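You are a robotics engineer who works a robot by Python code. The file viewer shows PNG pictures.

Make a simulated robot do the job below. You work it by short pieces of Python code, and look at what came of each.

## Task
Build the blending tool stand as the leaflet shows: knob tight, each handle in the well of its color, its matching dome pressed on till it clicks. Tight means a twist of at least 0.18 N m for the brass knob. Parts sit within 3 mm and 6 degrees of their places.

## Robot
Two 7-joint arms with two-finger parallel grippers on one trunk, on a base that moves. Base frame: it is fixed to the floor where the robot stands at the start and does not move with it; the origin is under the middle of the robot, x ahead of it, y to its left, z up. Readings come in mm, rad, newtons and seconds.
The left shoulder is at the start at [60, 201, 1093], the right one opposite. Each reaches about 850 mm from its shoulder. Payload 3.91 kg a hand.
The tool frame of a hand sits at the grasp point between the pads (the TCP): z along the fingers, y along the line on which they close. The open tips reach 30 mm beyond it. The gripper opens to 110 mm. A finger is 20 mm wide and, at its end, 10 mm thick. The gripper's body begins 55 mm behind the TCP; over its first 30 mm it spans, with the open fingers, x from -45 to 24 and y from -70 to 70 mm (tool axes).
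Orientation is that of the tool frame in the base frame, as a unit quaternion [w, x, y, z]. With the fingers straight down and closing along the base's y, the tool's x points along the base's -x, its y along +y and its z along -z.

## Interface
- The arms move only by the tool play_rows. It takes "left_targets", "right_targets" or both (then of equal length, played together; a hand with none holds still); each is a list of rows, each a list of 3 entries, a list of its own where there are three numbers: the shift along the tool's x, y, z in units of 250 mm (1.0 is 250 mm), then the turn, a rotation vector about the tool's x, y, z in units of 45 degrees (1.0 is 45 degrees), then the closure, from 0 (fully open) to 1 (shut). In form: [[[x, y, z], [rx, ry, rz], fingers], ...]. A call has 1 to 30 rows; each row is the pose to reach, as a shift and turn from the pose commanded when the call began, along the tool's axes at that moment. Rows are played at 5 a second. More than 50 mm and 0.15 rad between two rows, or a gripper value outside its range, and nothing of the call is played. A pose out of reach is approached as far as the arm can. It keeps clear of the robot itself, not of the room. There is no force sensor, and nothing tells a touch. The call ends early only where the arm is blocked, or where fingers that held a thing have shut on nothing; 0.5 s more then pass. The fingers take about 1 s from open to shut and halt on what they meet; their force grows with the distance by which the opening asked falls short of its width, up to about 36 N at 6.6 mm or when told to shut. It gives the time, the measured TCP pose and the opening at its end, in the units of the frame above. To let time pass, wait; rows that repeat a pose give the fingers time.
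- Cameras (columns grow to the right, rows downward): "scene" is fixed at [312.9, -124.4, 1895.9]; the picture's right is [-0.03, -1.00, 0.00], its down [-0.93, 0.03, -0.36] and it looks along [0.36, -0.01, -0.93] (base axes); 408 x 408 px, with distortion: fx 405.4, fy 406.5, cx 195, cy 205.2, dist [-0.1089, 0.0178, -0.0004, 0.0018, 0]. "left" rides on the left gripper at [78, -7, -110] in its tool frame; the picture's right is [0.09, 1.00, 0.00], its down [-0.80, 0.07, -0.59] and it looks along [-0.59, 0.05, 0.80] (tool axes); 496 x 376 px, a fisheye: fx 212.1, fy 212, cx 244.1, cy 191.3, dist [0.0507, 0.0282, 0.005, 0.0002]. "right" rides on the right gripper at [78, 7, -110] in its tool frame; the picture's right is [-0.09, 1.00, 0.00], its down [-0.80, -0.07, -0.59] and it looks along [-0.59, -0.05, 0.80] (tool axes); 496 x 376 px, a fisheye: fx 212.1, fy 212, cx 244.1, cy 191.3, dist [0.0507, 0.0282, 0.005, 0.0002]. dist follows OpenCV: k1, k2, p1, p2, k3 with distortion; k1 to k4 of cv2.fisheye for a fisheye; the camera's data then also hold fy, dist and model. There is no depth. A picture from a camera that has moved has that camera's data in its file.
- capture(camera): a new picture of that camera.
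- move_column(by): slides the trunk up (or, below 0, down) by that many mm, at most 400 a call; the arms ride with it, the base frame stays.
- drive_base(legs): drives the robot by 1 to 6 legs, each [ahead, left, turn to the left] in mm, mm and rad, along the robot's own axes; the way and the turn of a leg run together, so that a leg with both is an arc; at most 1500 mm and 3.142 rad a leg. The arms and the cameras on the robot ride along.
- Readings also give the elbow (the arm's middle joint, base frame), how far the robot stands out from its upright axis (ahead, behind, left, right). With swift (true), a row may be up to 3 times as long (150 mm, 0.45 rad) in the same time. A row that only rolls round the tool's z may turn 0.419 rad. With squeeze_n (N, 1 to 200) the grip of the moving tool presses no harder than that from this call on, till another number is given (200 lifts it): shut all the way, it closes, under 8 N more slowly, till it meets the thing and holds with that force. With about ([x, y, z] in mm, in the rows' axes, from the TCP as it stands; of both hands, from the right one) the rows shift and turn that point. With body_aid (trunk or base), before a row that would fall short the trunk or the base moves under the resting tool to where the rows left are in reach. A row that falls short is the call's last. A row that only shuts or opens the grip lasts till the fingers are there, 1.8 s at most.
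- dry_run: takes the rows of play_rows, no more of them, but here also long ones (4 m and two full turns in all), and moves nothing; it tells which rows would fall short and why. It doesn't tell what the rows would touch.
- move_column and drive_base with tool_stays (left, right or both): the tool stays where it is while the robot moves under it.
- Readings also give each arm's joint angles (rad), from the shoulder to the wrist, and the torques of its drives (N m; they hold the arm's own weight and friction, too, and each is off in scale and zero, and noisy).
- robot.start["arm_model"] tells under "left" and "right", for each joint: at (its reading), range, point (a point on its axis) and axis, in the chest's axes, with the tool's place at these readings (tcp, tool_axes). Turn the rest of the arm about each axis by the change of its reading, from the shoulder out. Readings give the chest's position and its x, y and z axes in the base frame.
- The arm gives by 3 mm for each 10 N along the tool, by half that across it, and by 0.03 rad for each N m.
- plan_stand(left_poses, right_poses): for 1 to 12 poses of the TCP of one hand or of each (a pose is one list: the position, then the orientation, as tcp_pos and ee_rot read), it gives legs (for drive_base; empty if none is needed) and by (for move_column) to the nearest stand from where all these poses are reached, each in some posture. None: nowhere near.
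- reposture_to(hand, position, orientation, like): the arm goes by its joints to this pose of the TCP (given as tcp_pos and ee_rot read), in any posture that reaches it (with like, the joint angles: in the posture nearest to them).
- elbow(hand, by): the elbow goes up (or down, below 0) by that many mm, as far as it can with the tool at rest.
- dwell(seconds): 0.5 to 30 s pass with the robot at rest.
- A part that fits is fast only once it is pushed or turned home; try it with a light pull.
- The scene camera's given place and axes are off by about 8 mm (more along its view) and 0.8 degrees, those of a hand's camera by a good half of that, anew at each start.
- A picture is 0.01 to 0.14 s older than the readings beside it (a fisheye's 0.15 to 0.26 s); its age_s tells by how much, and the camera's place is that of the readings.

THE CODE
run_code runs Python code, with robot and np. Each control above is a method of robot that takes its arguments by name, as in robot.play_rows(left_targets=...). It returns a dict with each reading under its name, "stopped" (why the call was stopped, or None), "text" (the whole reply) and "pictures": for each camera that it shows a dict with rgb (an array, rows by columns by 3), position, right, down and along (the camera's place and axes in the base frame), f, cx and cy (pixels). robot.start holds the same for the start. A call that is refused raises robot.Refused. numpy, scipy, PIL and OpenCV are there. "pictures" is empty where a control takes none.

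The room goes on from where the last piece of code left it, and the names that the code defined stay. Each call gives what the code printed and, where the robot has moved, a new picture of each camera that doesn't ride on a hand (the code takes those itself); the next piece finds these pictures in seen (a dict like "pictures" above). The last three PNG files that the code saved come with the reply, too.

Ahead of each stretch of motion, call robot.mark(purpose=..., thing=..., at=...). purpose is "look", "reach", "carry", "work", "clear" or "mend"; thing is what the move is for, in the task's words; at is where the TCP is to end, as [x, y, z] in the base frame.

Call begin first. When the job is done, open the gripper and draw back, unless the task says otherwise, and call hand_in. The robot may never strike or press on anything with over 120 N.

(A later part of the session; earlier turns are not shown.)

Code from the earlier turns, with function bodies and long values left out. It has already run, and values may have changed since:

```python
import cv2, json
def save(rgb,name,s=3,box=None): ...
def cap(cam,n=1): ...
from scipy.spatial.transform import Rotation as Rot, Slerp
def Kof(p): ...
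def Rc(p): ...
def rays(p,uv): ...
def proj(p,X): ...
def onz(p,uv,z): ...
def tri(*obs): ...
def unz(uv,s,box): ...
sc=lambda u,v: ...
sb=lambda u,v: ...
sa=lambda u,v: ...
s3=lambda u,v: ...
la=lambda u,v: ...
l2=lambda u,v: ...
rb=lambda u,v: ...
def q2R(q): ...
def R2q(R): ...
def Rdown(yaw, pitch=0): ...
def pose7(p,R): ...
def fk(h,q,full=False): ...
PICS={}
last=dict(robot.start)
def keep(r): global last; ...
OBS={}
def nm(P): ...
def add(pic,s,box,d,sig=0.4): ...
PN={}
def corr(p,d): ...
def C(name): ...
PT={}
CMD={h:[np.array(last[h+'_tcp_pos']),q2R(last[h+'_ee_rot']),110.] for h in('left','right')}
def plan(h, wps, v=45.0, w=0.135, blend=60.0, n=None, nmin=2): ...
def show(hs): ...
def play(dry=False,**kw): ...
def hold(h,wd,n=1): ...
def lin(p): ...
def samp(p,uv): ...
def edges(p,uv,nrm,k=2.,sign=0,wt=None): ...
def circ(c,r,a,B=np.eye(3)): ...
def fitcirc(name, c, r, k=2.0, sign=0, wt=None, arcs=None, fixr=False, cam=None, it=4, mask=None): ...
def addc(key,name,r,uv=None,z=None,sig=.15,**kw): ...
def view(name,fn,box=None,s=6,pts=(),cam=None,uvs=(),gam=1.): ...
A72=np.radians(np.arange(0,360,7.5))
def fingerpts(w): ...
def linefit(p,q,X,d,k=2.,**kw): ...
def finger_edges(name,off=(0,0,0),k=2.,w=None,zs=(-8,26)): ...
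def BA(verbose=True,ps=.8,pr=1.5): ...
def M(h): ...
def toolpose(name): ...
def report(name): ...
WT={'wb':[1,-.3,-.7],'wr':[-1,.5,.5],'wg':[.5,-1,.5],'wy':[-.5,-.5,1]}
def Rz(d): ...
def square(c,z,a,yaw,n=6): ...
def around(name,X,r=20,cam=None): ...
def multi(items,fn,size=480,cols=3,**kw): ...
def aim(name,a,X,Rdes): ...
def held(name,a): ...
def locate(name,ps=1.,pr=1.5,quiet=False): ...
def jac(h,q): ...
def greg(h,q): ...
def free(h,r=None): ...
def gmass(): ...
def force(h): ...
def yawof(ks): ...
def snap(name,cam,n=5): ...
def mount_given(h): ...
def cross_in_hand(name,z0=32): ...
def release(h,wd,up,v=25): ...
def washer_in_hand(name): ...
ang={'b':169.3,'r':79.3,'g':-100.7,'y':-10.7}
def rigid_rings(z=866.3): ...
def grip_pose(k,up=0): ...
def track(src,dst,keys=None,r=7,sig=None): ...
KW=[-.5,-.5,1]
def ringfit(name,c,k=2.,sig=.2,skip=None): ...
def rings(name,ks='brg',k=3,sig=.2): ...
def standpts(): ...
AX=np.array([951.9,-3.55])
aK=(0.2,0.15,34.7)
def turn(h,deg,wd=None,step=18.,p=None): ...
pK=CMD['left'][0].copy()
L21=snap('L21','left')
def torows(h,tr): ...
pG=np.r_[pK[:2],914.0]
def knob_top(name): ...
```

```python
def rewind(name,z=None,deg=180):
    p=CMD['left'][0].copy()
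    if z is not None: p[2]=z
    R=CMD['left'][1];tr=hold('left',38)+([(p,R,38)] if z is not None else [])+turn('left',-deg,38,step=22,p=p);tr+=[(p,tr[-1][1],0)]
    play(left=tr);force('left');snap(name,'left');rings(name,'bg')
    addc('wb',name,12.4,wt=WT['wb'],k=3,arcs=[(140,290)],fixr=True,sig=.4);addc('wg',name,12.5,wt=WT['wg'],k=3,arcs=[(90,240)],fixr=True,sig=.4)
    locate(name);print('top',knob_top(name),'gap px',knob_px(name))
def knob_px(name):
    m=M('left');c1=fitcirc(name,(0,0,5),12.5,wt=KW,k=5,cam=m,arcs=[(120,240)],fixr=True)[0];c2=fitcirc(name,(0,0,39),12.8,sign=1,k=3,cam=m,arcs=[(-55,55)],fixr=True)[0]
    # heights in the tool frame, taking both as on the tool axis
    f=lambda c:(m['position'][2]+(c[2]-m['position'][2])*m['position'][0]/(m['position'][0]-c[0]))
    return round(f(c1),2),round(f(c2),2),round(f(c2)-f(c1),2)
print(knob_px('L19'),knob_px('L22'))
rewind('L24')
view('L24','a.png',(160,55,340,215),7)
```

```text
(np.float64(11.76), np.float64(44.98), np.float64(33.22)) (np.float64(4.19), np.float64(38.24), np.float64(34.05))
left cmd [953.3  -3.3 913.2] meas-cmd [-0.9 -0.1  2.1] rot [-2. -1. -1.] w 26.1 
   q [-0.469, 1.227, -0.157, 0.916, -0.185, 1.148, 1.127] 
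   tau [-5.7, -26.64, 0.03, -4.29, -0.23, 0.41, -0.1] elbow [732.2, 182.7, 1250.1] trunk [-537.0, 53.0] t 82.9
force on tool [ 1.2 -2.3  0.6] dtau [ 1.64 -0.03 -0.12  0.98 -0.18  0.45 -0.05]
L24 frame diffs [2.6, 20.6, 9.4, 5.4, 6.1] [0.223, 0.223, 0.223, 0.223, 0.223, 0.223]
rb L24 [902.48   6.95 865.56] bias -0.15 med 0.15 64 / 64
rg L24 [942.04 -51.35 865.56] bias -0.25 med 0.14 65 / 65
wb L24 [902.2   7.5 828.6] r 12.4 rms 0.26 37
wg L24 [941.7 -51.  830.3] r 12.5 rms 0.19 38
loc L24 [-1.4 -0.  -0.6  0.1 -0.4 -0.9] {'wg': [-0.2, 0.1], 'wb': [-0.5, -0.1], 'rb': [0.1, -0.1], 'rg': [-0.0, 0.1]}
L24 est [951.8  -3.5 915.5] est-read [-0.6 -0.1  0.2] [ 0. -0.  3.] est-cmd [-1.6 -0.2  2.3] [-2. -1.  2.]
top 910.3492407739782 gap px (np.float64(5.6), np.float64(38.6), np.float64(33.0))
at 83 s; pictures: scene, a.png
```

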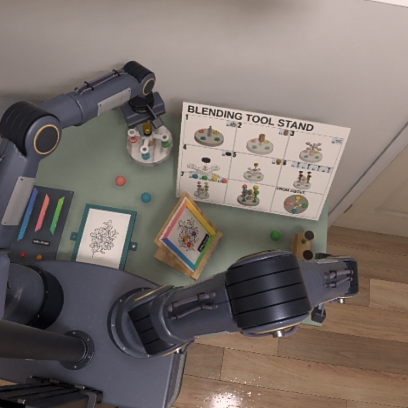

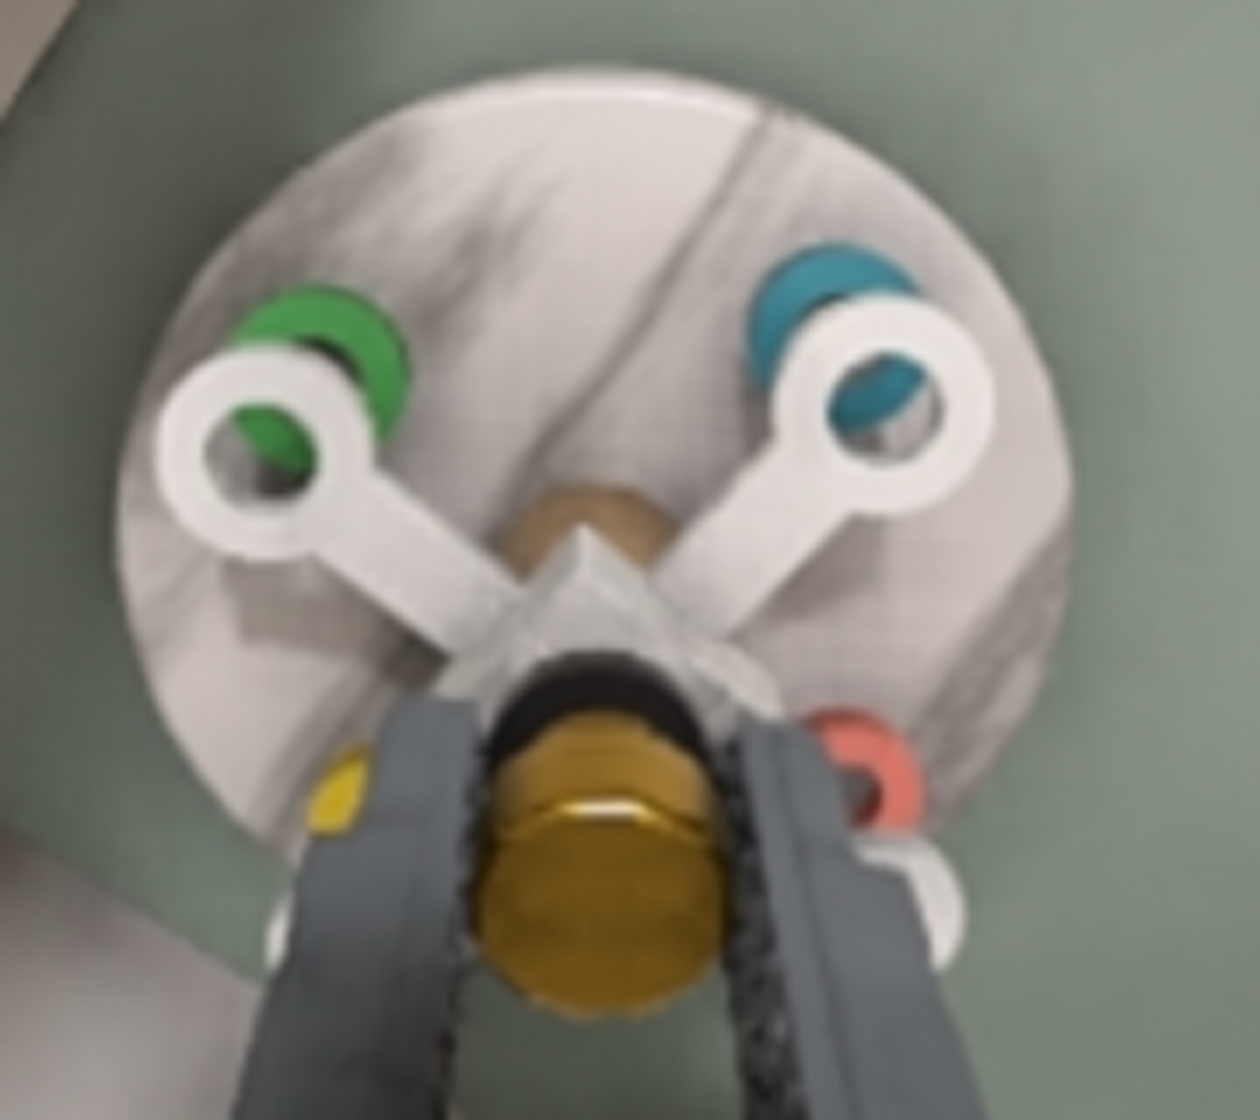

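```python
def stroke(deg=180,dz=1.5,step=18):
    p=CMD['left'][0]-[0,0,dz];play(left=([(p,CMD['left'][1],0)] if dz else [])+turn('left',deg,p=p,step=step));force('left');return last['left_joint torques'][6]
t7=stroke()
if abs(t7+.08)<.09:
    rewind('L25',913.2);view('L25','a.png',(160,55,340,215),7)
```

```text
left cmd [953.3  -3.3 911.7] meas-cmd [-3.   0.6  3.5] rot [-6. -2.  1.] w 25.8 
   q [-0.239, 1.251, 0.389, 0.923, -0.73, 1.246, -1.784] 
   tau [-4.5, -25.41, 0.82, -3.18, -0.57, 1.07, -0.08] elbow [770.8, 234.6, 1219.4] trunk [-537.0, 53.0] t 85.9
force on tool [ 1.4 -5.8  2. ] dtau [ 3.08  1.28 -1.8   0.83 -0.41  1.15 -0.03]
left cmd [953.3  -3.3 913.2] meas-cmd [-0.8  0.3  3.1] rot [-4.  0. -5.] w 25.8 
   q [-0.469, 1.227, -0.154, 0.915, -0.187, 1.152, 1.124] 
   tau [-5.68, -25.14, -0.47, -3.84, -0.33, 0.43, -0.08] elbow [729.3, 184.7, 1249.6] trunk [-537.0, 53.0] t 90.5
force on tool [ 0.9 -2.5  2.7] dtau [ 1.66  1.47 -0.64  1.43 -0.28  0.46 -0.03]
L25 frame diffs [28.4, 19.5, 2.7, 34.2, 9.5] [0.235, 0.235, 0.235, 0.235, 0.235, 0.235]
rb L25 [902.39   7.14 865.56] bias -0.26 med 0.14 64 / 64
rg L25 [941.96 -51.37 865.56] bias -0.27 med 0.12 65 / 65
wb L25 [902.    7.6 828.6] r 12.4 rms 0.27 37
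wg L25 [941.5 -51.2 830.3] r 12.5 rms 0.13 38
loc L25 [-1.5 -0.1 -0.3 -0.  -0.3 -1.2] {'wg': [-0.1, 0.2], 'wb': [-0.5, -0.1], 'rb': [0.1, -0.2], 'rg': [0.0, 0.1]}
L25 est [951.3  -3.7 915.9] est-read [-1.2 -0.7 -0.4] [1. 2. 2.] est-cmd [-2.  -0.3  2.7] [-4.  3. -3.]
top 909.9022378711855 gap px (np.float64(5.8), np.float64(37.94), np.float64(32.14))
at 91 s; pictures: scene, a.png
```

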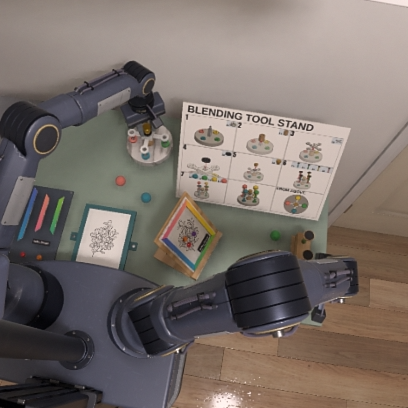

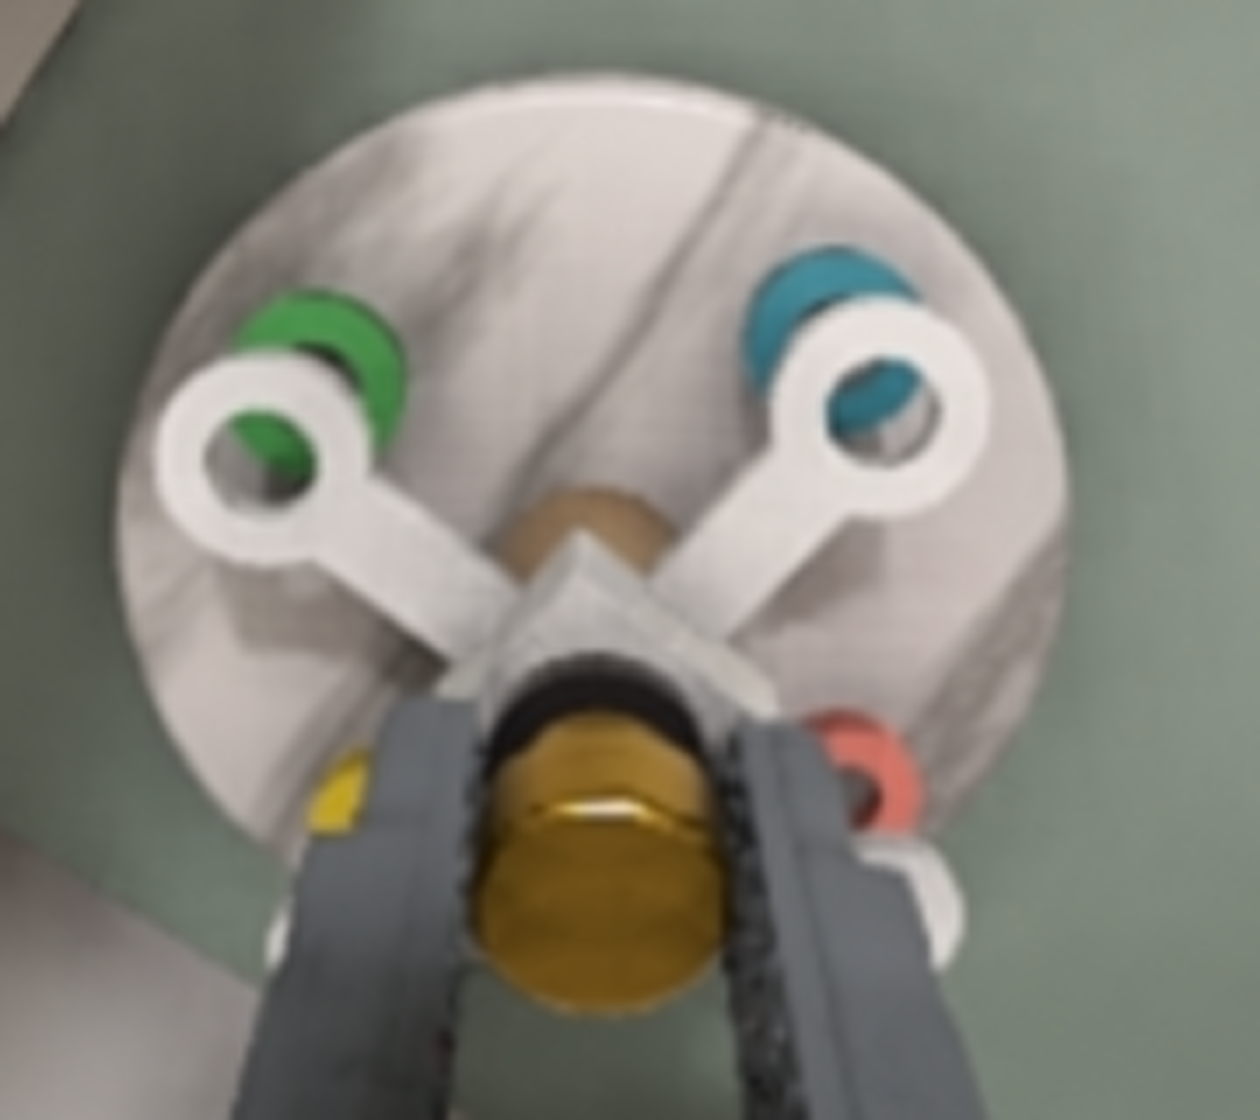

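```python
nL=26
for i in range(4):
    t7=stroke(dz=0)
    if abs(t7+.08)>.09 or last['stopped']: print('TORQUE',t7);break
    rewind('L%d'%nL);nL+=1
    if np.abs(PN['L%d'%(nL-1)][3:]).max()>.01: print('stand turned?');break
snap('Lk','left');view('Lk','a.png',(160,55,340,215),7)
```

```text
left cmd [953.3  -3.3 913.2] meas-cmd [-0.6  0.   3.3] rot [ 2. -0. -5.] w 25.8 
   q [-0.244, 1.253, 0.386, 0.915, -0.73, 1.255, -1.791] 
   tau [-5.51, -25.84, 1.48, -3.53, -0.45, 0.88, -0.07] elbow [770.6, 233.3, 1220.2] trunk [-537.0, 53.0] t 93.3
force on tool [ 1.4 -4.4  0.7] dtau [ 2.08  0.88 -1.1   0.5  -0.28  0.96 -0.02]
left cmd [953.3  -3.3 913.2] meas-cmd [-2.1  0.1  3. ] rot [-4. -2. -5.] w 25.8 
   q [-0.471, 1.225, -0.157, 0.92, -0.187, 1.145, 1.126] 
   tau [-6.75, -26.7, -0.59, -4.07, -0.45, 0.46, -0.01] elbow [730.9, 177.9, 1250.7] trunk [-537.0, 53.0] t 97.6
force on tool [ 1.3 -2.9  0.2] dtau [ 0.58 -0.11 -0.74  1.2  -0.4   0.5   0.04]
L26 frame diffs [20.8, 4.2, 3.4, 2.8, 9.3] [0.248, 0.248, 0.248, 0.248, 0.248, 0.248]
rb L26 [902.49   5.75 865.56] bias -0.23 med 0.11 64 / 64
rg L26 [942.24 -52.63 865.56] bias -0.12 med 0.12 66 / 66
wb L26 [902.2   6.2 828.6] r 12.4 rms 0.25 37
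wg L26 [941.7 -52.4 830.3] r 12.5 rms 0.17 38
loc L26 [-0.4  0.3 -0.1 -0.2 -0.2 -0.5] {'wg': [-0.2, 0.2], 'wb': [-0.5, 0.0], 'rb': [0.1, -0.1], 'rg': [0.0, 0.0]}
L26 est [951.4  -3.6 915.5] est-read [ 0.2 -0.4 -0.7] [ 1. -0.  4.] est-cmd [-1.9 -0.3  2.3] [-3. -2. -2.]
top 909.0072832949339 gap px (np.float64(6.41), np.float64(38.23), np.float64(31.82))
left cmd [953.3  -3.3 913.2] meas-cmd [-3.5  0.6  3.5] rot [ -0.  -1. -11.] w 25.8 
   q [-0.244, 1.253, 0.384, 0.913, -0.724, 1.257, -1.799] 
   tau [-5.41, -25.94, 1.34, -3.73, -0.54, 0.85, -0.07] elbow [769.9, 235.0, 1218.3] trunk [-537.0, 53.0] t 100.4
force on tool [ 0.9 -4.5  0.7] dtau [ 2.18  0.78 -1.23  0.31 -0.38  0.92 -0.02]
left cmd [953.3  -3.3 913.2] meas-cmd [-3.6  0.6  3.5] rot [-1.  1. -5.] w 25.8 
   q [-0.454, 1.225, -0.119, 0.916, -0.225, 1.154, 1.141] 
   tau [-5.73, -26.62, -0.25, -4.31, -0.24, 0.59, -0.07] elbow [736.7, 186.4, 1244.1] trunk [-537.0, 53.0] t 104.9
force on tool [ 1.4 -3.1  0.1] dtau [ 1.63 -0.   -0.59  0.92 -0.19  0.62 -0.02]
L27 frame diffs [23.6, 4.1, 19.1, 5.8, 11.7] [0.227, 0.227, 0.227, 0.227, 0.227, 0.227]
rb L27 [902.4    7.7  865.56] bias -0.23 med 0.18 64 / 64
rg L27 [942.6  -51.58 865.56] bias -0.25 med 0.14 65 / 65
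wb L27 [902.1   7.9 828.6] r 12.4 rms 0.28 37
wg L27 [941.8 -51.2 830.3] r 12.5 rms 0.14 38
loc L27 [-1.6 -1.   1.2  0.  -0.4 -1. ] {'wg': [-0.3, 0.3], 'wb': [-0.4, 0.0], 'rb': [-0.0, -0.1], 'rg': [0.2, 0.1]}
L27 est [951.7  -3.5 914.8] est-read [ 2.  -0.8 -1.9] [-2. -0.  3.] est-cmd [-1.6 -0.1  1.6] [-3.  1. -3.]
top 908.120886563694 gap px (np.float64(6.93), np.float64(37.99), np.float64(31.06))
left cmd [953.3  -3.3 913.2] meas-cmd [-3.8  0.5  3. ] rot [ 0. -3. -3.] w 25.8 
   q [-0.244, 1.251, 0.386, 0.918, -0.731, 1.251, -1.785] 
   tau [-5.79, -26.43, 1.67, -3.77, -0.49, 0.76, -0.07] elbow [771.5, 237.8, 1219.7] trunk [-537.0, 53.0] t 107.7
force on tool [ 1.1 -4.  -0.1] dtau [ 1.79  0.28 -0.92  0.26 -0.32  0.84 -0.02]
left cmd [953.3  -3.3 913.2] meas-cmd [-3.7  0.6  3.1] rot [-4. -4. -3.] w 25.8 
   q [-0.468, 1.229, -0.15, 0.918, -0.195, 1.145, 1.129] 
   tau [-5.93, -24.43, -0.6, -3.98, -0.57, 0.47, -0.04] elbow [729.7, 182.5, 1250.2] trunk [-537.0, 53.0] t 112.0
force on tool [ 0.6 -2.7  3. ] dtau [ 1.41  2.19 -0.78  1.27 -0.52  0.51  0.01]
L28 frame diffs [4.9, 7.1, 13.2, 3.7, 28.6] [0.24, 0.24, 0.24, 0.24, 0.24, 0.24]
rb L28 [903.42   6.73 865.56] bias -0.25 med 0.12 64 / 64
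rg L28 [943.08 -51.65 865.56] bias -0.18 med 0.14 65 / 65
wb L28 [903.1   7.2 828.6] r 12.4 rms 0.23 38
wg L28 [942.5 -51.5 830.3] r 12.5 rms 0.2 38
loc L28 [-0.7 -0.6 -0.8  0.2 -0.3 -0.7] {'wg': [-0.1, 0.3], 'wb': [-0.4, -0.0], 'rb': [0.1, -0.1], 'rg': [-0.0, 0.0]}
L28 est [951.6  -3.5 914.3] est-read [ 2.  -0.8 -2. ] [ 1.  3. -0.] est-cmd [-1.8 -0.1  1.1] [-3. -1. -3.]
top 907.189045933406 gap px (np.float64(7.03), np.float64(37.31), np.float64(30.28))
left cmd [953.3  -3.3 913.2] meas-cmd [-2.  -0.2  1.1] rot [-1.  1. -7.] w 25.8 
   q [-0.241, 1.255, 0.389, 0.913, -0.731, 1.255, -1.794] 
   tau [-5.45, -26.09, 1.18, -3.68, -0.59, 0.77, -0.06] elbow [772.1, 235.1, 1217.7] trunk [-537.0, 53.0] t 114.8
force on tool [ 0.6 -4.4  0.9] dtau [ 2.14  0.64 -1.41  0.33 -0.43  0.85 -0.01]
left cmd [953.3  -3.3 913.2] meas-cmd [-2.5 -0.5  1.6] rot [ 2. -2. -3.] w 25.8 
   q [-0.464, 1.229, -0.141, 0.918, -0.206, 1.147, 1.138] 
   tau [-5.86, -26.14, -0.34, -4.91, -0.32, 0.51, -0.1] elbow [733.1, 180.5, 1247.7] trunk [-537.0, 53.0] t 118.9
force on tool [ 0.7 -2.6  0. ] dtau [ 1.49  0.48 -0.57  0.33 -0.27  0.54 -0.05]
L29 frame diffs [7.6, 27.4, 16.5, 4.2, 31.2] [0.22, 0.22, 0.22, 0.22, 0.22, 0.22]
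rb L29 [902.53   6.74 865.56] bias -0.16 med 0.18 64 / 64
rg L29 [942.67 -52.31 865.56] bias -0.22 med 0.18 66 / 66
wb L29 [902.4   7.  828.6] r 12.4 rms 0.24 37
wg L29 [942.1 -51.9 830.3] r 12.5 rms 0.15 38
loc L29 [-0.8 -0.6  1.   0.1 -0.3 -0.7] {'wg': [-0.2, 0.1], 'wb': [-0.2, -0.1], 'rb': [-0.0, -0.1], 'rg': [0.1, 0.0]}
L29 est [951.   -3.8 914.5] est-read [ 0.2 -0.  -0.3] [-1. -0.  3.] est-cmd [-2.4 -0.5  1.3] [ 1. -2. -0.]
top 906.4458460331272 gap px (np.float64(7.17), np.float64(36.61), np.float64(29.44))
Lk frame diffs [14.4, 10.4, 2.9, 6.8, 5.3] [0.22, 0.22, 0.22, 0.22, 0.22, 0.22]
at 119 s; pictures: scene, a.png
```

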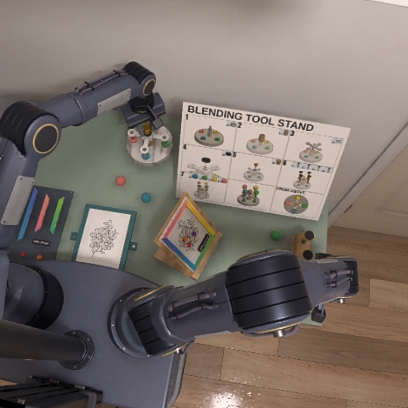

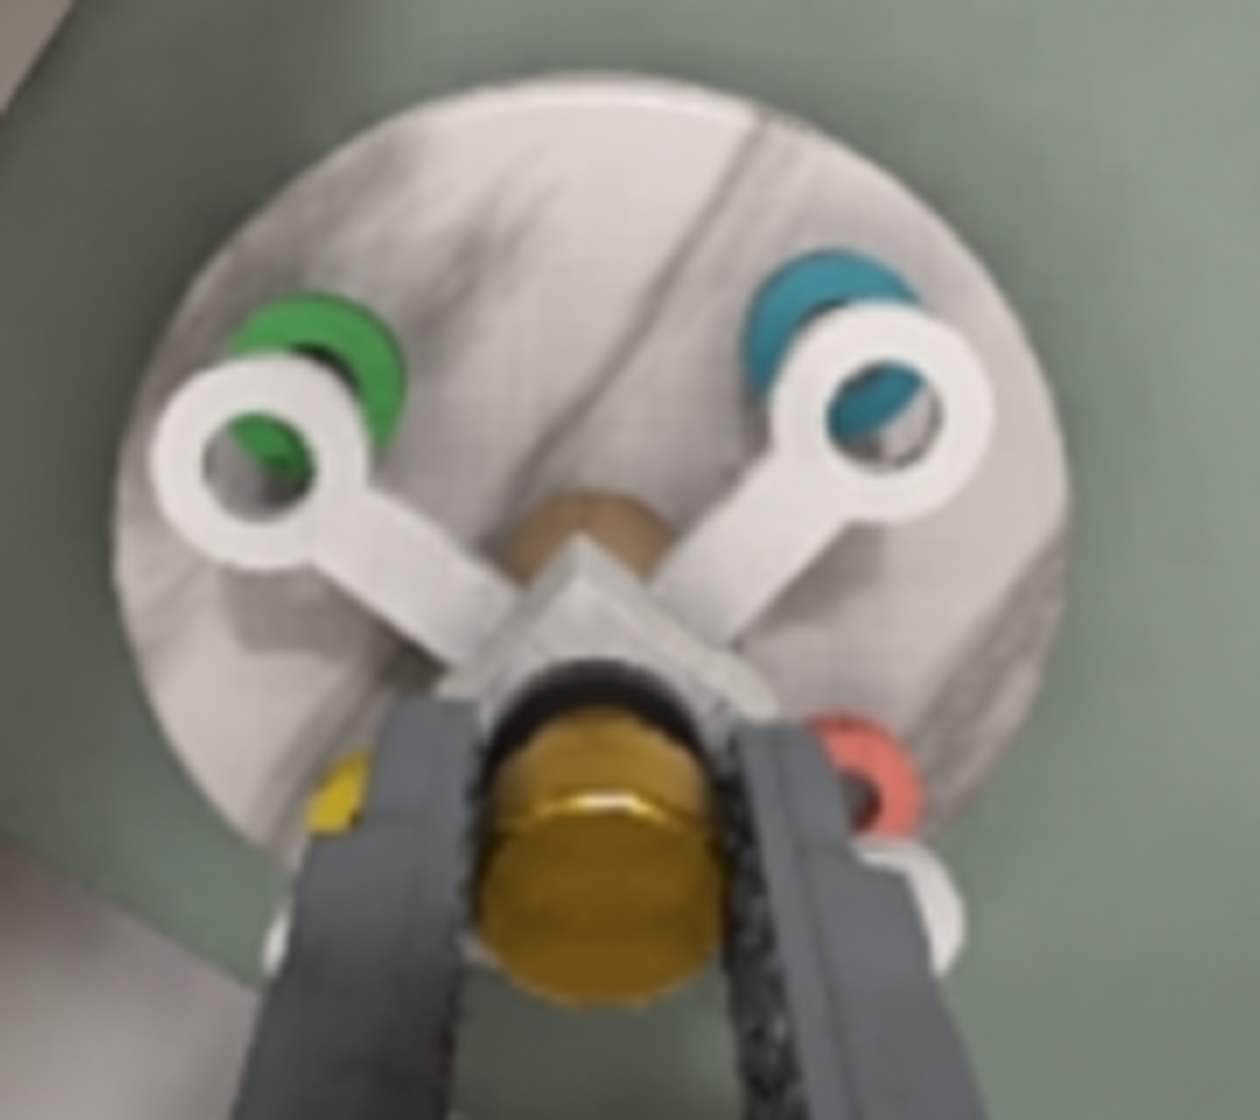

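```python
done=False
for i in range(3):
    t7=stroke(60,dz=0,step=15)
    if abs(t7+.07)>.08 or last['stopped']: print('TORQUE',t7,i);done=True;break
if not done: rewind('L%d'%nL);nL+=1
snap('Lk','left');view('Lk','a.png',(160,55,340,215),7)
```

```text
left cmd [953.3  -3.3 913.2] meas-cmd [-2.5 -0.1  1.4] rot [ 0. -3. -5.] w 25.8 
   q [-0.386, 1.222, 0.044, 0.923, -0.396, 1.168, 0.173] 
   tau [-6.06, -28.6, 0.58, -4.49, -0.56, 0.68, -0.13] elbow [745.8, 202.8, 1243.2] trunk [-537.0, 53.0] t 120.5
force on tool [ 1.3 -3.9 -2.7] dtau [ 1.35 -2.   -0.51  0.43 -0.46  0.68 -0.08]
left cmd [953.3  -3.3 913.2] meas-cmd [-2.2  0.1  1.3] rot [ 2. -4. -4.] w 25.8 
   q [-0.298, 1.236, 0.251, 0.922, -0.604, 1.211, -0.791] 
   tau [-7.4, -26.05, 1.29, -4.24, -0.3, 0.38, -0.12] elbow [761.2, 220.8, 1232.4] trunk [-537.0, 53.0] t 122.0
force on tool [ 0.6 -1.6  0.3] dtau [ 0.11  0.6  -0.71  0.18 -0.15  0.4  -0.07]
left cmd [953.3  -3.3 913.2] meas-cmd [-1.9 -0.1  1.3] rot [ 1. -5.  1.] w 25.8 
   q [-0.237, 1.255, 0.401, 0.922, -0.749, 1.253, -1.778] 
   tau [-8.74, -26.5, 2.67, -3.34, 0.15, 0.75, -0.15] elbow [773.2, 236.9, 1217.0] trunk [-537.0, 53.0] t 123.5
force on tool [ 3.6 -1.9 -1.9] dtau [-1.16  0.19  0.01  0.62  0.32  0.83 -0.1 ]
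left cmd [953.3  -3.3 913.2] meas-cmd [-1.9 -0.5  2.7] rot [ 1.  4. -1.] w 25.8 
   q [-0.457, 1.225, -0.122, 0.915, -0.22, 1.157, 1.143] 
   tau [-6.17, -26.7, -0.3, -4.48, -0.31, 0.55, -0.1] elbow [729.6, 183.8, 1247.8] trunk [-537.0, 53.0] t 127.7
force on tool [ 1.3 -2.9 -0.3] dtau [ 1.18 -0.08 -0.63  0.75 -0.26  0.58 -0.05]
L30 frame diffs [7.8, 11.8, 9.3, 27.9, 15.3] [0.228, 0.228, 0.228, 0.228, 0.228, 0.228]
rb L30 [902.89   8.68 865.56] bias -0.22 med 0.13 64 / 64
rg L30 [942.06 -50.92 865.56] bias -0.3 med 0.16 65 / 65
wb L30 [902.5   8.4 828.6] r 12.4 rms 0.34 38
wg L30 [942.2 -50.7 830.3] r 12.5 rms 0.11 38
loc L30 [-2.2 -1.1  0.6  0.3  0.1 -2.1] {'wg': [0.2, 0.1], 'wb': [0.0, -0.1], 'rb': [-0.1, -0.7], 'rg': [0.1, 0.6]}
L30 est [951.4  -4.2 915.6] est-read [-0.  -0.4 -0.3] [-0. -2.  2.] est-cmd [-2.  -0.8  2.4] [1. 2. 1.]
top 906.1743325743842 gap px (np.float64(8.77), np.float64(37.24), np.float64(28.47))
Lk frame diffs [26.4, 17.7, 13.2, 28.2, 9.5] [0.228, 0.228, 0.228, 0.228, 0.228, 0.228]
at 128 s; pictures: scene, a.png
```

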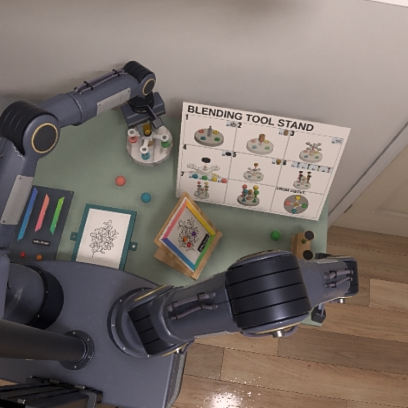

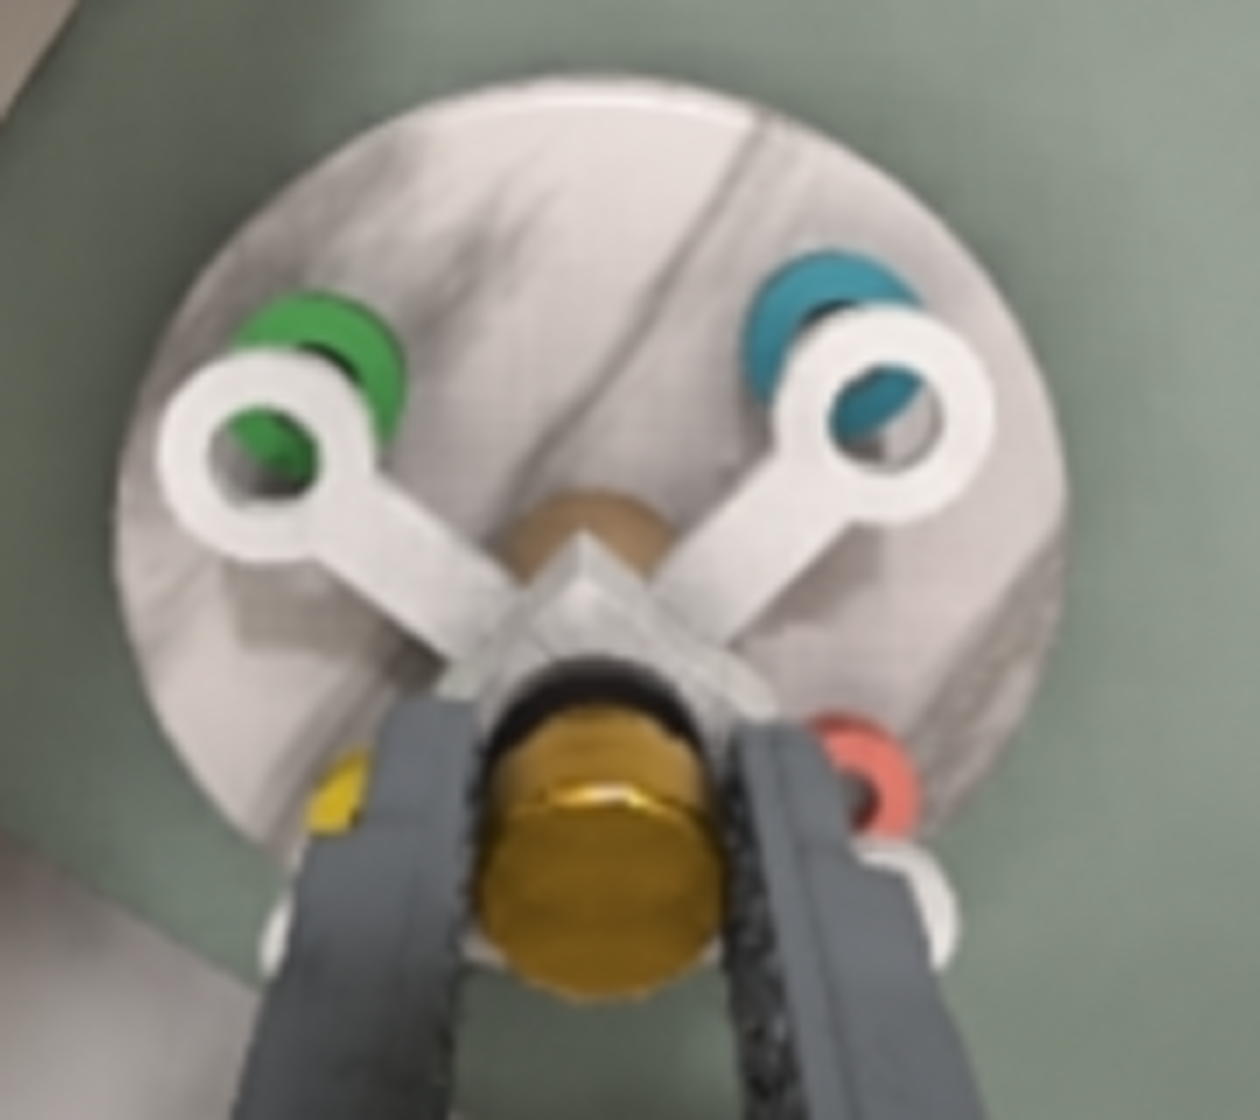

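```python
def occl(name,extra=None):
    # mask of picture points not hidden by the cross or the own fingers
    q=C(name);p=PICS[name];m=M(p['cam']) if p['cam']!='scene' else None
    def f(uv,cross=True):
        ok=np.ones(len(uv),bool)
        if cross:
            for z in(860.5,866):
                X=onz(q,uv,z).reshape(-1,3)[:,:2]
                for c in 'brgy':
                    d=PT['r'+c][:2]-AX;d/=np.linalg.norm(d);ok&=np.linalg.norm(X-PT['r'+c][:2],axis=1)>15
                    s=(X-AX)@d;ok&=~((s>-1)&(s<50)&(np.abs((X-AX)@[-d[1],d[0]])<8))
        if m is not None:
            for s in(-1,1):
                B=np.array([[x,s*(p['w']/2+y),z] for x in(-12,12) for y,z in((-2,32),(12,32),(18,12),(-2,-50),(22,-50))]);H=cv2.convexHull(proj(m,B).astype(np.float32))
                ok&=np.array([cv2.pointPolygonTest(H,(float(u[0]),float(u[1])),False)<0 for u in uv])
            ok&=uv[:,1]<212
        if extra is not None: ok&=extra(uv)
        return ok
    return f
def wells(name,ks='brgy',k=3):
    mk=occl(name)
    for c in ks:
        if mk(proj(C(name),circ(PT['w'+c],12.5,A72))).sum()>=14: addc('w'+c,name,12.55,wt=WT['w'+c],k=k,fixr=True,sig=.25,mask=mk)
def cross_angle(name,ks):
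    sv={c:OBS['r'+c].pop(name) for c in 'brgy' if name in OBS['r'+c]}
    wells(name);locate(name);out=[]
    for c in ks:
        ringfit(name,c,3);u=OBS['r'+c].pop(name)[0];X=onz(C(name),u,PT['r'+c][2]);d=X[:2]-AX
        out.append((c,round((np.degrees(np.arctan2(d[1],d[0]))-ang[c]+180)%360-180,2),round(float(np.linalg.norm(d)),2)))
    print('CROSS',name,out)
cross_angle('L29','bg');cross_angle('L30','bg')
t7=stroke(25,dz=0,step=10);r=keep(robot.dwell(seconds=.5));show(['left'])
snap('L31','left');cross_angle('L31','bgr');view('L31','a.png',(160,55,340,215),7)
```

```text
wb L29 [903.    6.1 828.6] r 12.55 rms 0.17 30
wg L29 [942.4 -52.6 830.3] r 12.55 rms 0.21 34
loc L29 [-1.  -0.6  0.6  0.1 -0.2 -0.5] {'wg': [0.1, 0.1], 'wb': [-0.2, -0.2]}
L29 est [950.9  -4.2 914.8] est-read [ 0.1 -0.4 -0. ] [-1.  0.  3.] est-cmd [-2.5 -0.8  1.6] [ 1. -2. -0.]
rb L29 [902.86   5.37 865.56] bias -0.16 med 0.17 64 / 64
rg L29 [942.69 -53.24 865.56] bias -0.23 med 0.18 66 / 66
CROSS L29 [('b', np.float64(0.39), 49.85), ('g', np.float64(0.2), 50.53)]
wb L30 [903.2   6.  828.6] r 12.55 rms 0.19 30
wg L30 [942.6 -52.9 830.3] r 12.55 rms 0.18 33
loc L30 [-2.1 -1.3  0.5  0.3 -0.3 -0.7] {'wg': [0.1, 0.2], 'wb': [-0.2, -0.3]}
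L30 est [951.2  -4.3 915.6] est-read [-0.2 -0.5 -0.3] [ 0. -1.  1.] est-cmd [-2.2 -0.9  2.4] [1. 2. 0.]
rb L30 [903.15   5.92 865.56] bias -0.21 med 0.12 64 / 64
rg L30 [942.02 -53.12 865.56] bias -0.25 med 0.13 66 / 66
CROSS L30 [('b', np.float64(-0.3), 49.66), ('g', np.float64(-0.57), 50.55)]
left cmd [953.3  -3.3 913.2] meas-cmd [-2.  -0.1  3. ] rot [-2. -1.  0.] w 25.8 
   q [-0.422, 1.223, -0.045, 0.913, -0.298, 1.162, 0.744] 
   tau [-5.52, -26.78, -0.08, -4.15, -0.49, 0.64, -0.11] elbow [736.6, 193.5, 1246.1] trunk [-537.0, 53.0] t 128.9
force on tool [ 1.1 -3.7  0.1] dtau [ 1.87 -0.15 -0.77  0.97 -0.43  0.66 -0.06]
left cmd [953.3  -3.3 913.2] meas-cmd [-2.  -0.1  3. ] rot [-2. -1. -2.] w 25.8 
   q [-0.422, 1.223, -0.045, 0.913, -0.298, 1.162, 0.742] 
   tau [-5.83, -26.2, -0.27, -4.35, -0.48, 0.65, -0.15] elbow [740.3, 195.0, 1244.3] trunk [-537.0, 53.0] t 129.4
L31 frame diffs [2.0, 23.4, 7.7, 18.5, 7.5] [0.233, 0.233, 0.233, 0.233, 0.233, 0.233]
wr L31 [961.2  45.4 829.8] r 12.55 rms 0.36 37
wg L31 [943.  -53.  830.3] r 12.55 rms 0.23 37
loc L31 [ 0.3 -0.3 -0.4  0.1  0.1  0.3] {'wr': [0.0, 0.1], 'wg': [-0.0, -0.1]}
L31 est [951.4  -3.5 917.1] est-read [ 0.1 -0.1  0.9] [ 2. -0.  3.] est-cmd [-1.9 -0.2  3.9] [ 0. -1.  1.]
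rb L31 [903.08   6.78 865.56] bias -0.38 med 0.25 62 / 62
rg L31 [942.19 -53.26 865.56] bias -0.21 med 0.38 70 / 70
rr L31 [963.05  45.68 865.56] bias -0.38 med 0.23 75 / 75
CROSS L31 [('b', np.float64(-1.25), 49.9), ('g', np.float64(-0.35), 50.65), ('r', np.float64(-2.06), 50.48)]
at 129 s; pictures: scene, a.png
```

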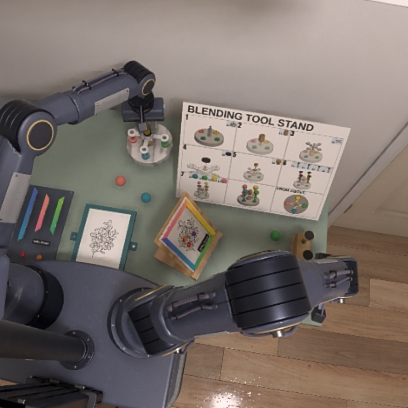

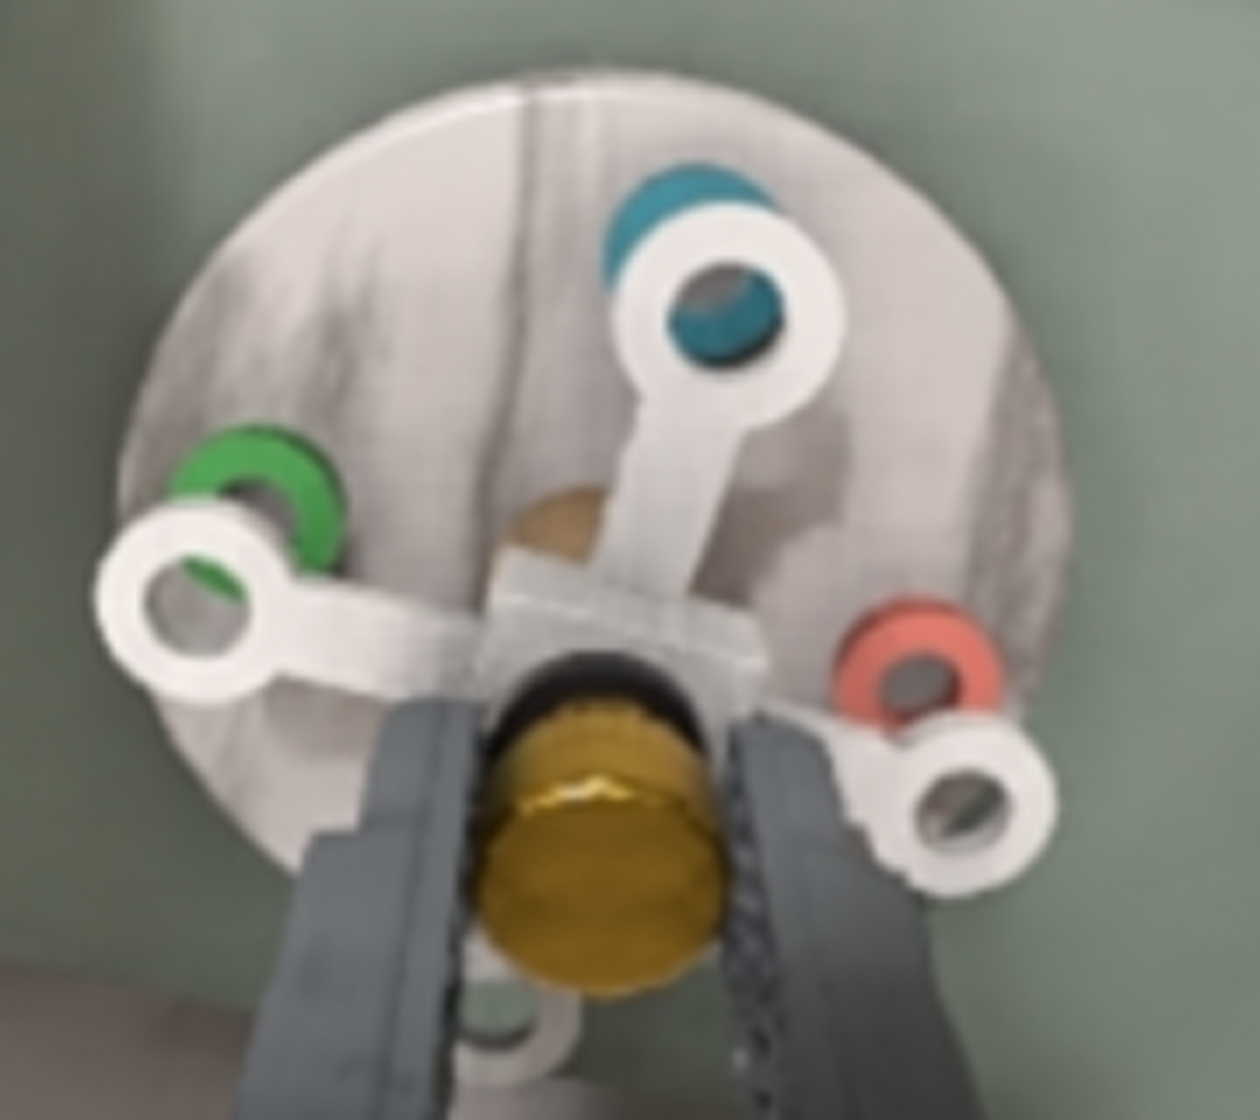

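```python
print(knob_px('L31'),knob_top('L31'))
r=play(left=hold('left',0)+turn('left',20,step=10),squeeze_n=24);force('left');r=keep(robot.dwell(seconds=.5));show(['left'])
snap('L32','left');cross_angle('L32','bgr');view('L32','a.png',(160,55,340,215),7);print(knob_px('L32'),knob_top('L32'))
```

```text
(np.float64(9.58), np.float64(38.31), np.float64(28.73)) 907.8382951086182
left cmd [953.3  -3.3 913.2] meas-cmd [-2.4 -0.1  2.9] rot [-1. -0.  5.] w 25.5 
   q [-0.398, 1.22, 0.014, 0.92, -0.36, 1.166, 0.426] 
   tau [-5.81, -26.32, 0.19, -4.29, -0.64, 0.71, -0.19] elbow [744.7, 195.8, 1245.7] trunk [-537.0, 53.0] t 130.7
force on tool [ 1.  -3.8  0. ] dtau [ 1.59  0.28 -0.78  0.71 -0.56  0.72 -0.14]
left cmd [953.3  -3.3 913.2] meas-cmd [-2.4 -0.1  2.9] rot [-4. -2. -1.] w 25.5 
   q [-0.398, 1.22, 0.016, 0.92, -0.361, 1.166, 0.422] 
   tau [-6.05, -26.14, 0.1, -4.4, -0.53, 0.69, -0.13] elbow [744.7, 195.8, 1245.7] trunk [-537.0, 53.0] t 131.2
L32 frame diffs [4.7, 16.5, 7.5, 15.0, 30.4] [0.245, 0.245, 0.245, 0.245, 0.245, 0.245]
wr L32 [959.   45.8 829.8] r 12.55 rms 0.33 44
wg L32 [940.7 -52.3 830.3] r 12.55 rms 0.23 43
loc L32 [ 0.2  1.5  0.1 -0.5  0.1  0. ] {'wr': [0.0, 0.0], 'wg': [-0.0, 0.0]}
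L32 est [951.3  -3.3 916. ] est-read [ 0.4  0.1 -0.1] [1. 0. 3.] est-cmd [-2.   0.1  2.8] [-2. -2.  2.]
rb L32 [903.04   7.3  865.56] bias -0.45 med 0.18 117 / 117
rg L32 [941.05 -52.69 865.56] bias -0.34 med 0.19 72 / 72
rr L32 [963.44  45.2  865.56] bias -0.26 med 0.25 72 / 72
CROSS L32 [('b', np.float64(-1.82), 50.05), ('g', np.float64(-1.75), 50.32), ('r', np.float64(-2.62), 50.09)]
(np.float64(9.38), np.float64(37.68), np.float64(28.3)) 906.44628202332
at 131 s; pictures: scene, a.png
```

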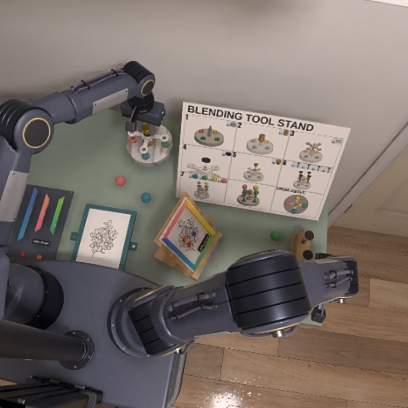

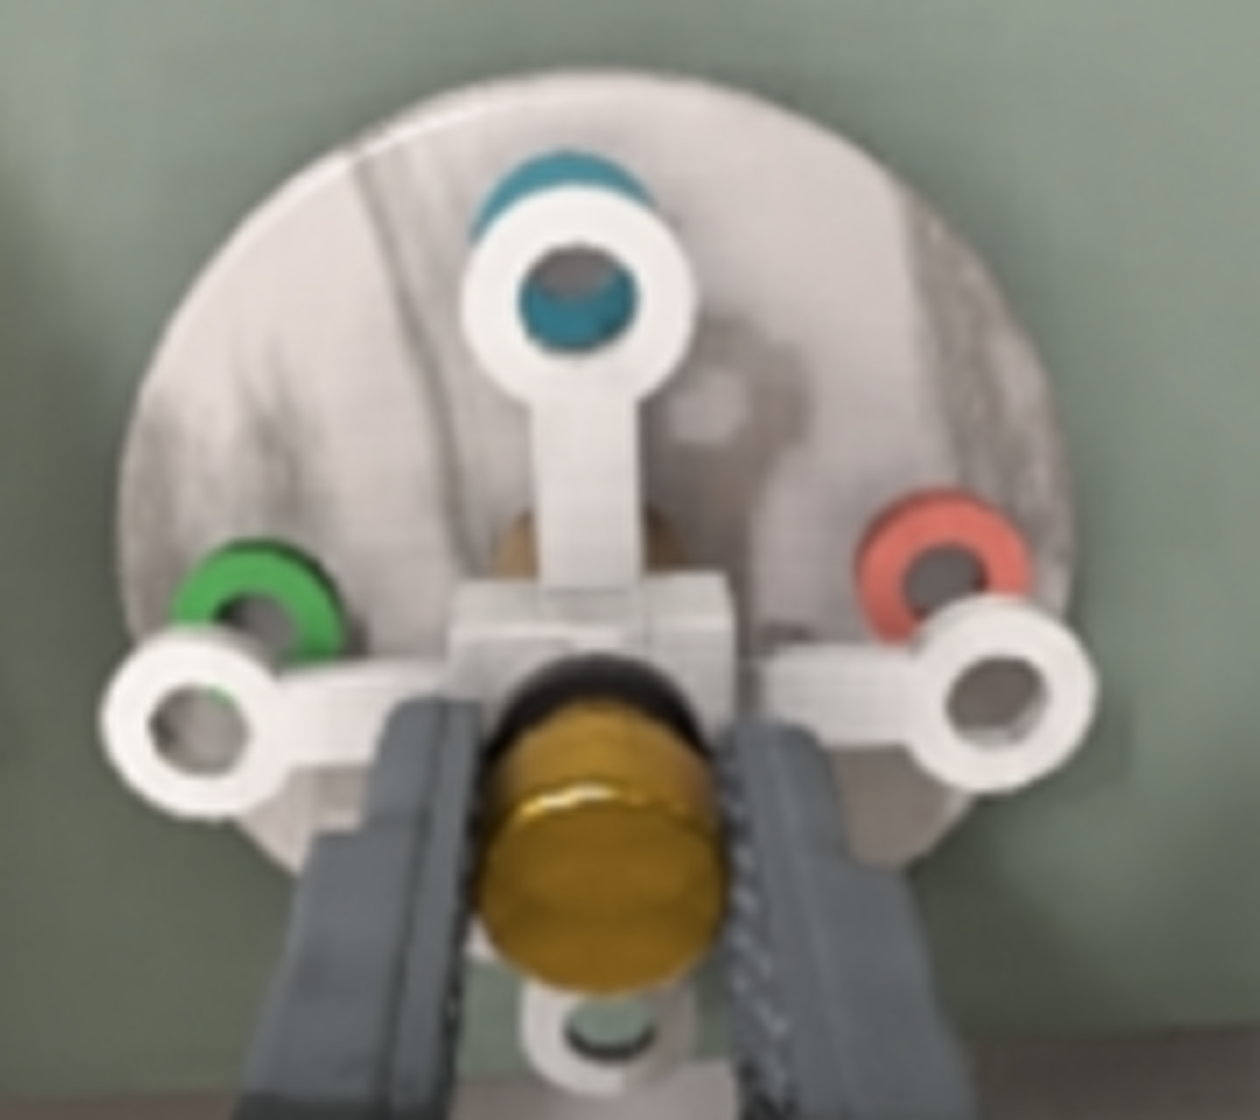

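```python
r=play(left=turn('left',25,step=12));force('left');r=keep(robot.dwell(seconds=.5));show(['left'])
snap('L33','left');cross_angle('L33','bgr');view('L33','a.png',(160,55,340,215),7);print(knob_px('L33'),knob_top('L33'))
```

```text
left cmd [953.3  -3.3 913.2] meas-cmd [-2.7  0.9  1.7] rot [1. 4. 4.] w 25.5 
   q [-0.367, 1.223, 0.089, 0.918, -0.435, 1.185, 0.023] 
   tau [-5.9, -26.46, 0.48, -4.51, -0.61, 0.41, -0.28] elbow [747.8, 210.1, 1238.7] trunk [-537.0, 53.0] t 132.2
force on tool [-0.2 -2.8  0.5] dtau [ 1.53  0.15 -0.81  0.32 -0.51  0.4  -0.23]
left cmd [953.3  -3.3 913.2] meas-cmd [-2.7  1.   1.7] rot [1. 4. 2.] w 25.5 
   q [-0.365, 1.223, 0.089, 0.918, -0.435, 1.185, 0.021] 
   tau [-6.04, -26.68, 0.3, -4.6, -0.5, 0.27, -0.14] elbow [747.8, 210.1, 1238.7] trunk [-537.0, 53.0] t 132.7
L33 frame diffs [16.5, 48.9, 34.0, 38.4, 41.7] [0.224, 0.224, 0.224, 0.224, 0.224, 0.224]
wb L33 [902.8   5.  828.6] r 12.55 rms 0.25 25
wr L33 [960.5  45.  829.8] r 12.55 rms 0.23 39
wg L33 [942.2 -53.1 830.3] r 12.55 rms 0.13 27
loc L33 [ 0.6  0.1 -0.9  0.   0.2  0.1] {'wr': [0.1, 0.0], 'wg': [-0.0, 0.1], 'wb': [-0.0, -0.1]}
L33 est [950.4  -2.3 916.3] est-read [-0.2  0.   1.4] [ 1. -1.  4.] est-cmd [-2.9  1.   3.1] [1. 2. 6.]
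rb L33 [903.12   7.79 865.56] bias -0.31 med 0.19 61 / 61
rg L33 [939.97 -52.34 865.56] bias -0.53 med 0.18 59 / 77
rr L33 [963.32  45.19 865.56] bias -0.47 med 0.26 65 / 67
CROSS L33 [('b', np.float64(-2.38), 50.08), ('g', np.float64(-3.04), 50.23), ('r', np.float64(-2.48), 50.06)]
(np.float64(7.79), np.float64(35.58), np.float64(27.79)) 906.2598555664592
at 133 s; pictures: scene, a.png
```

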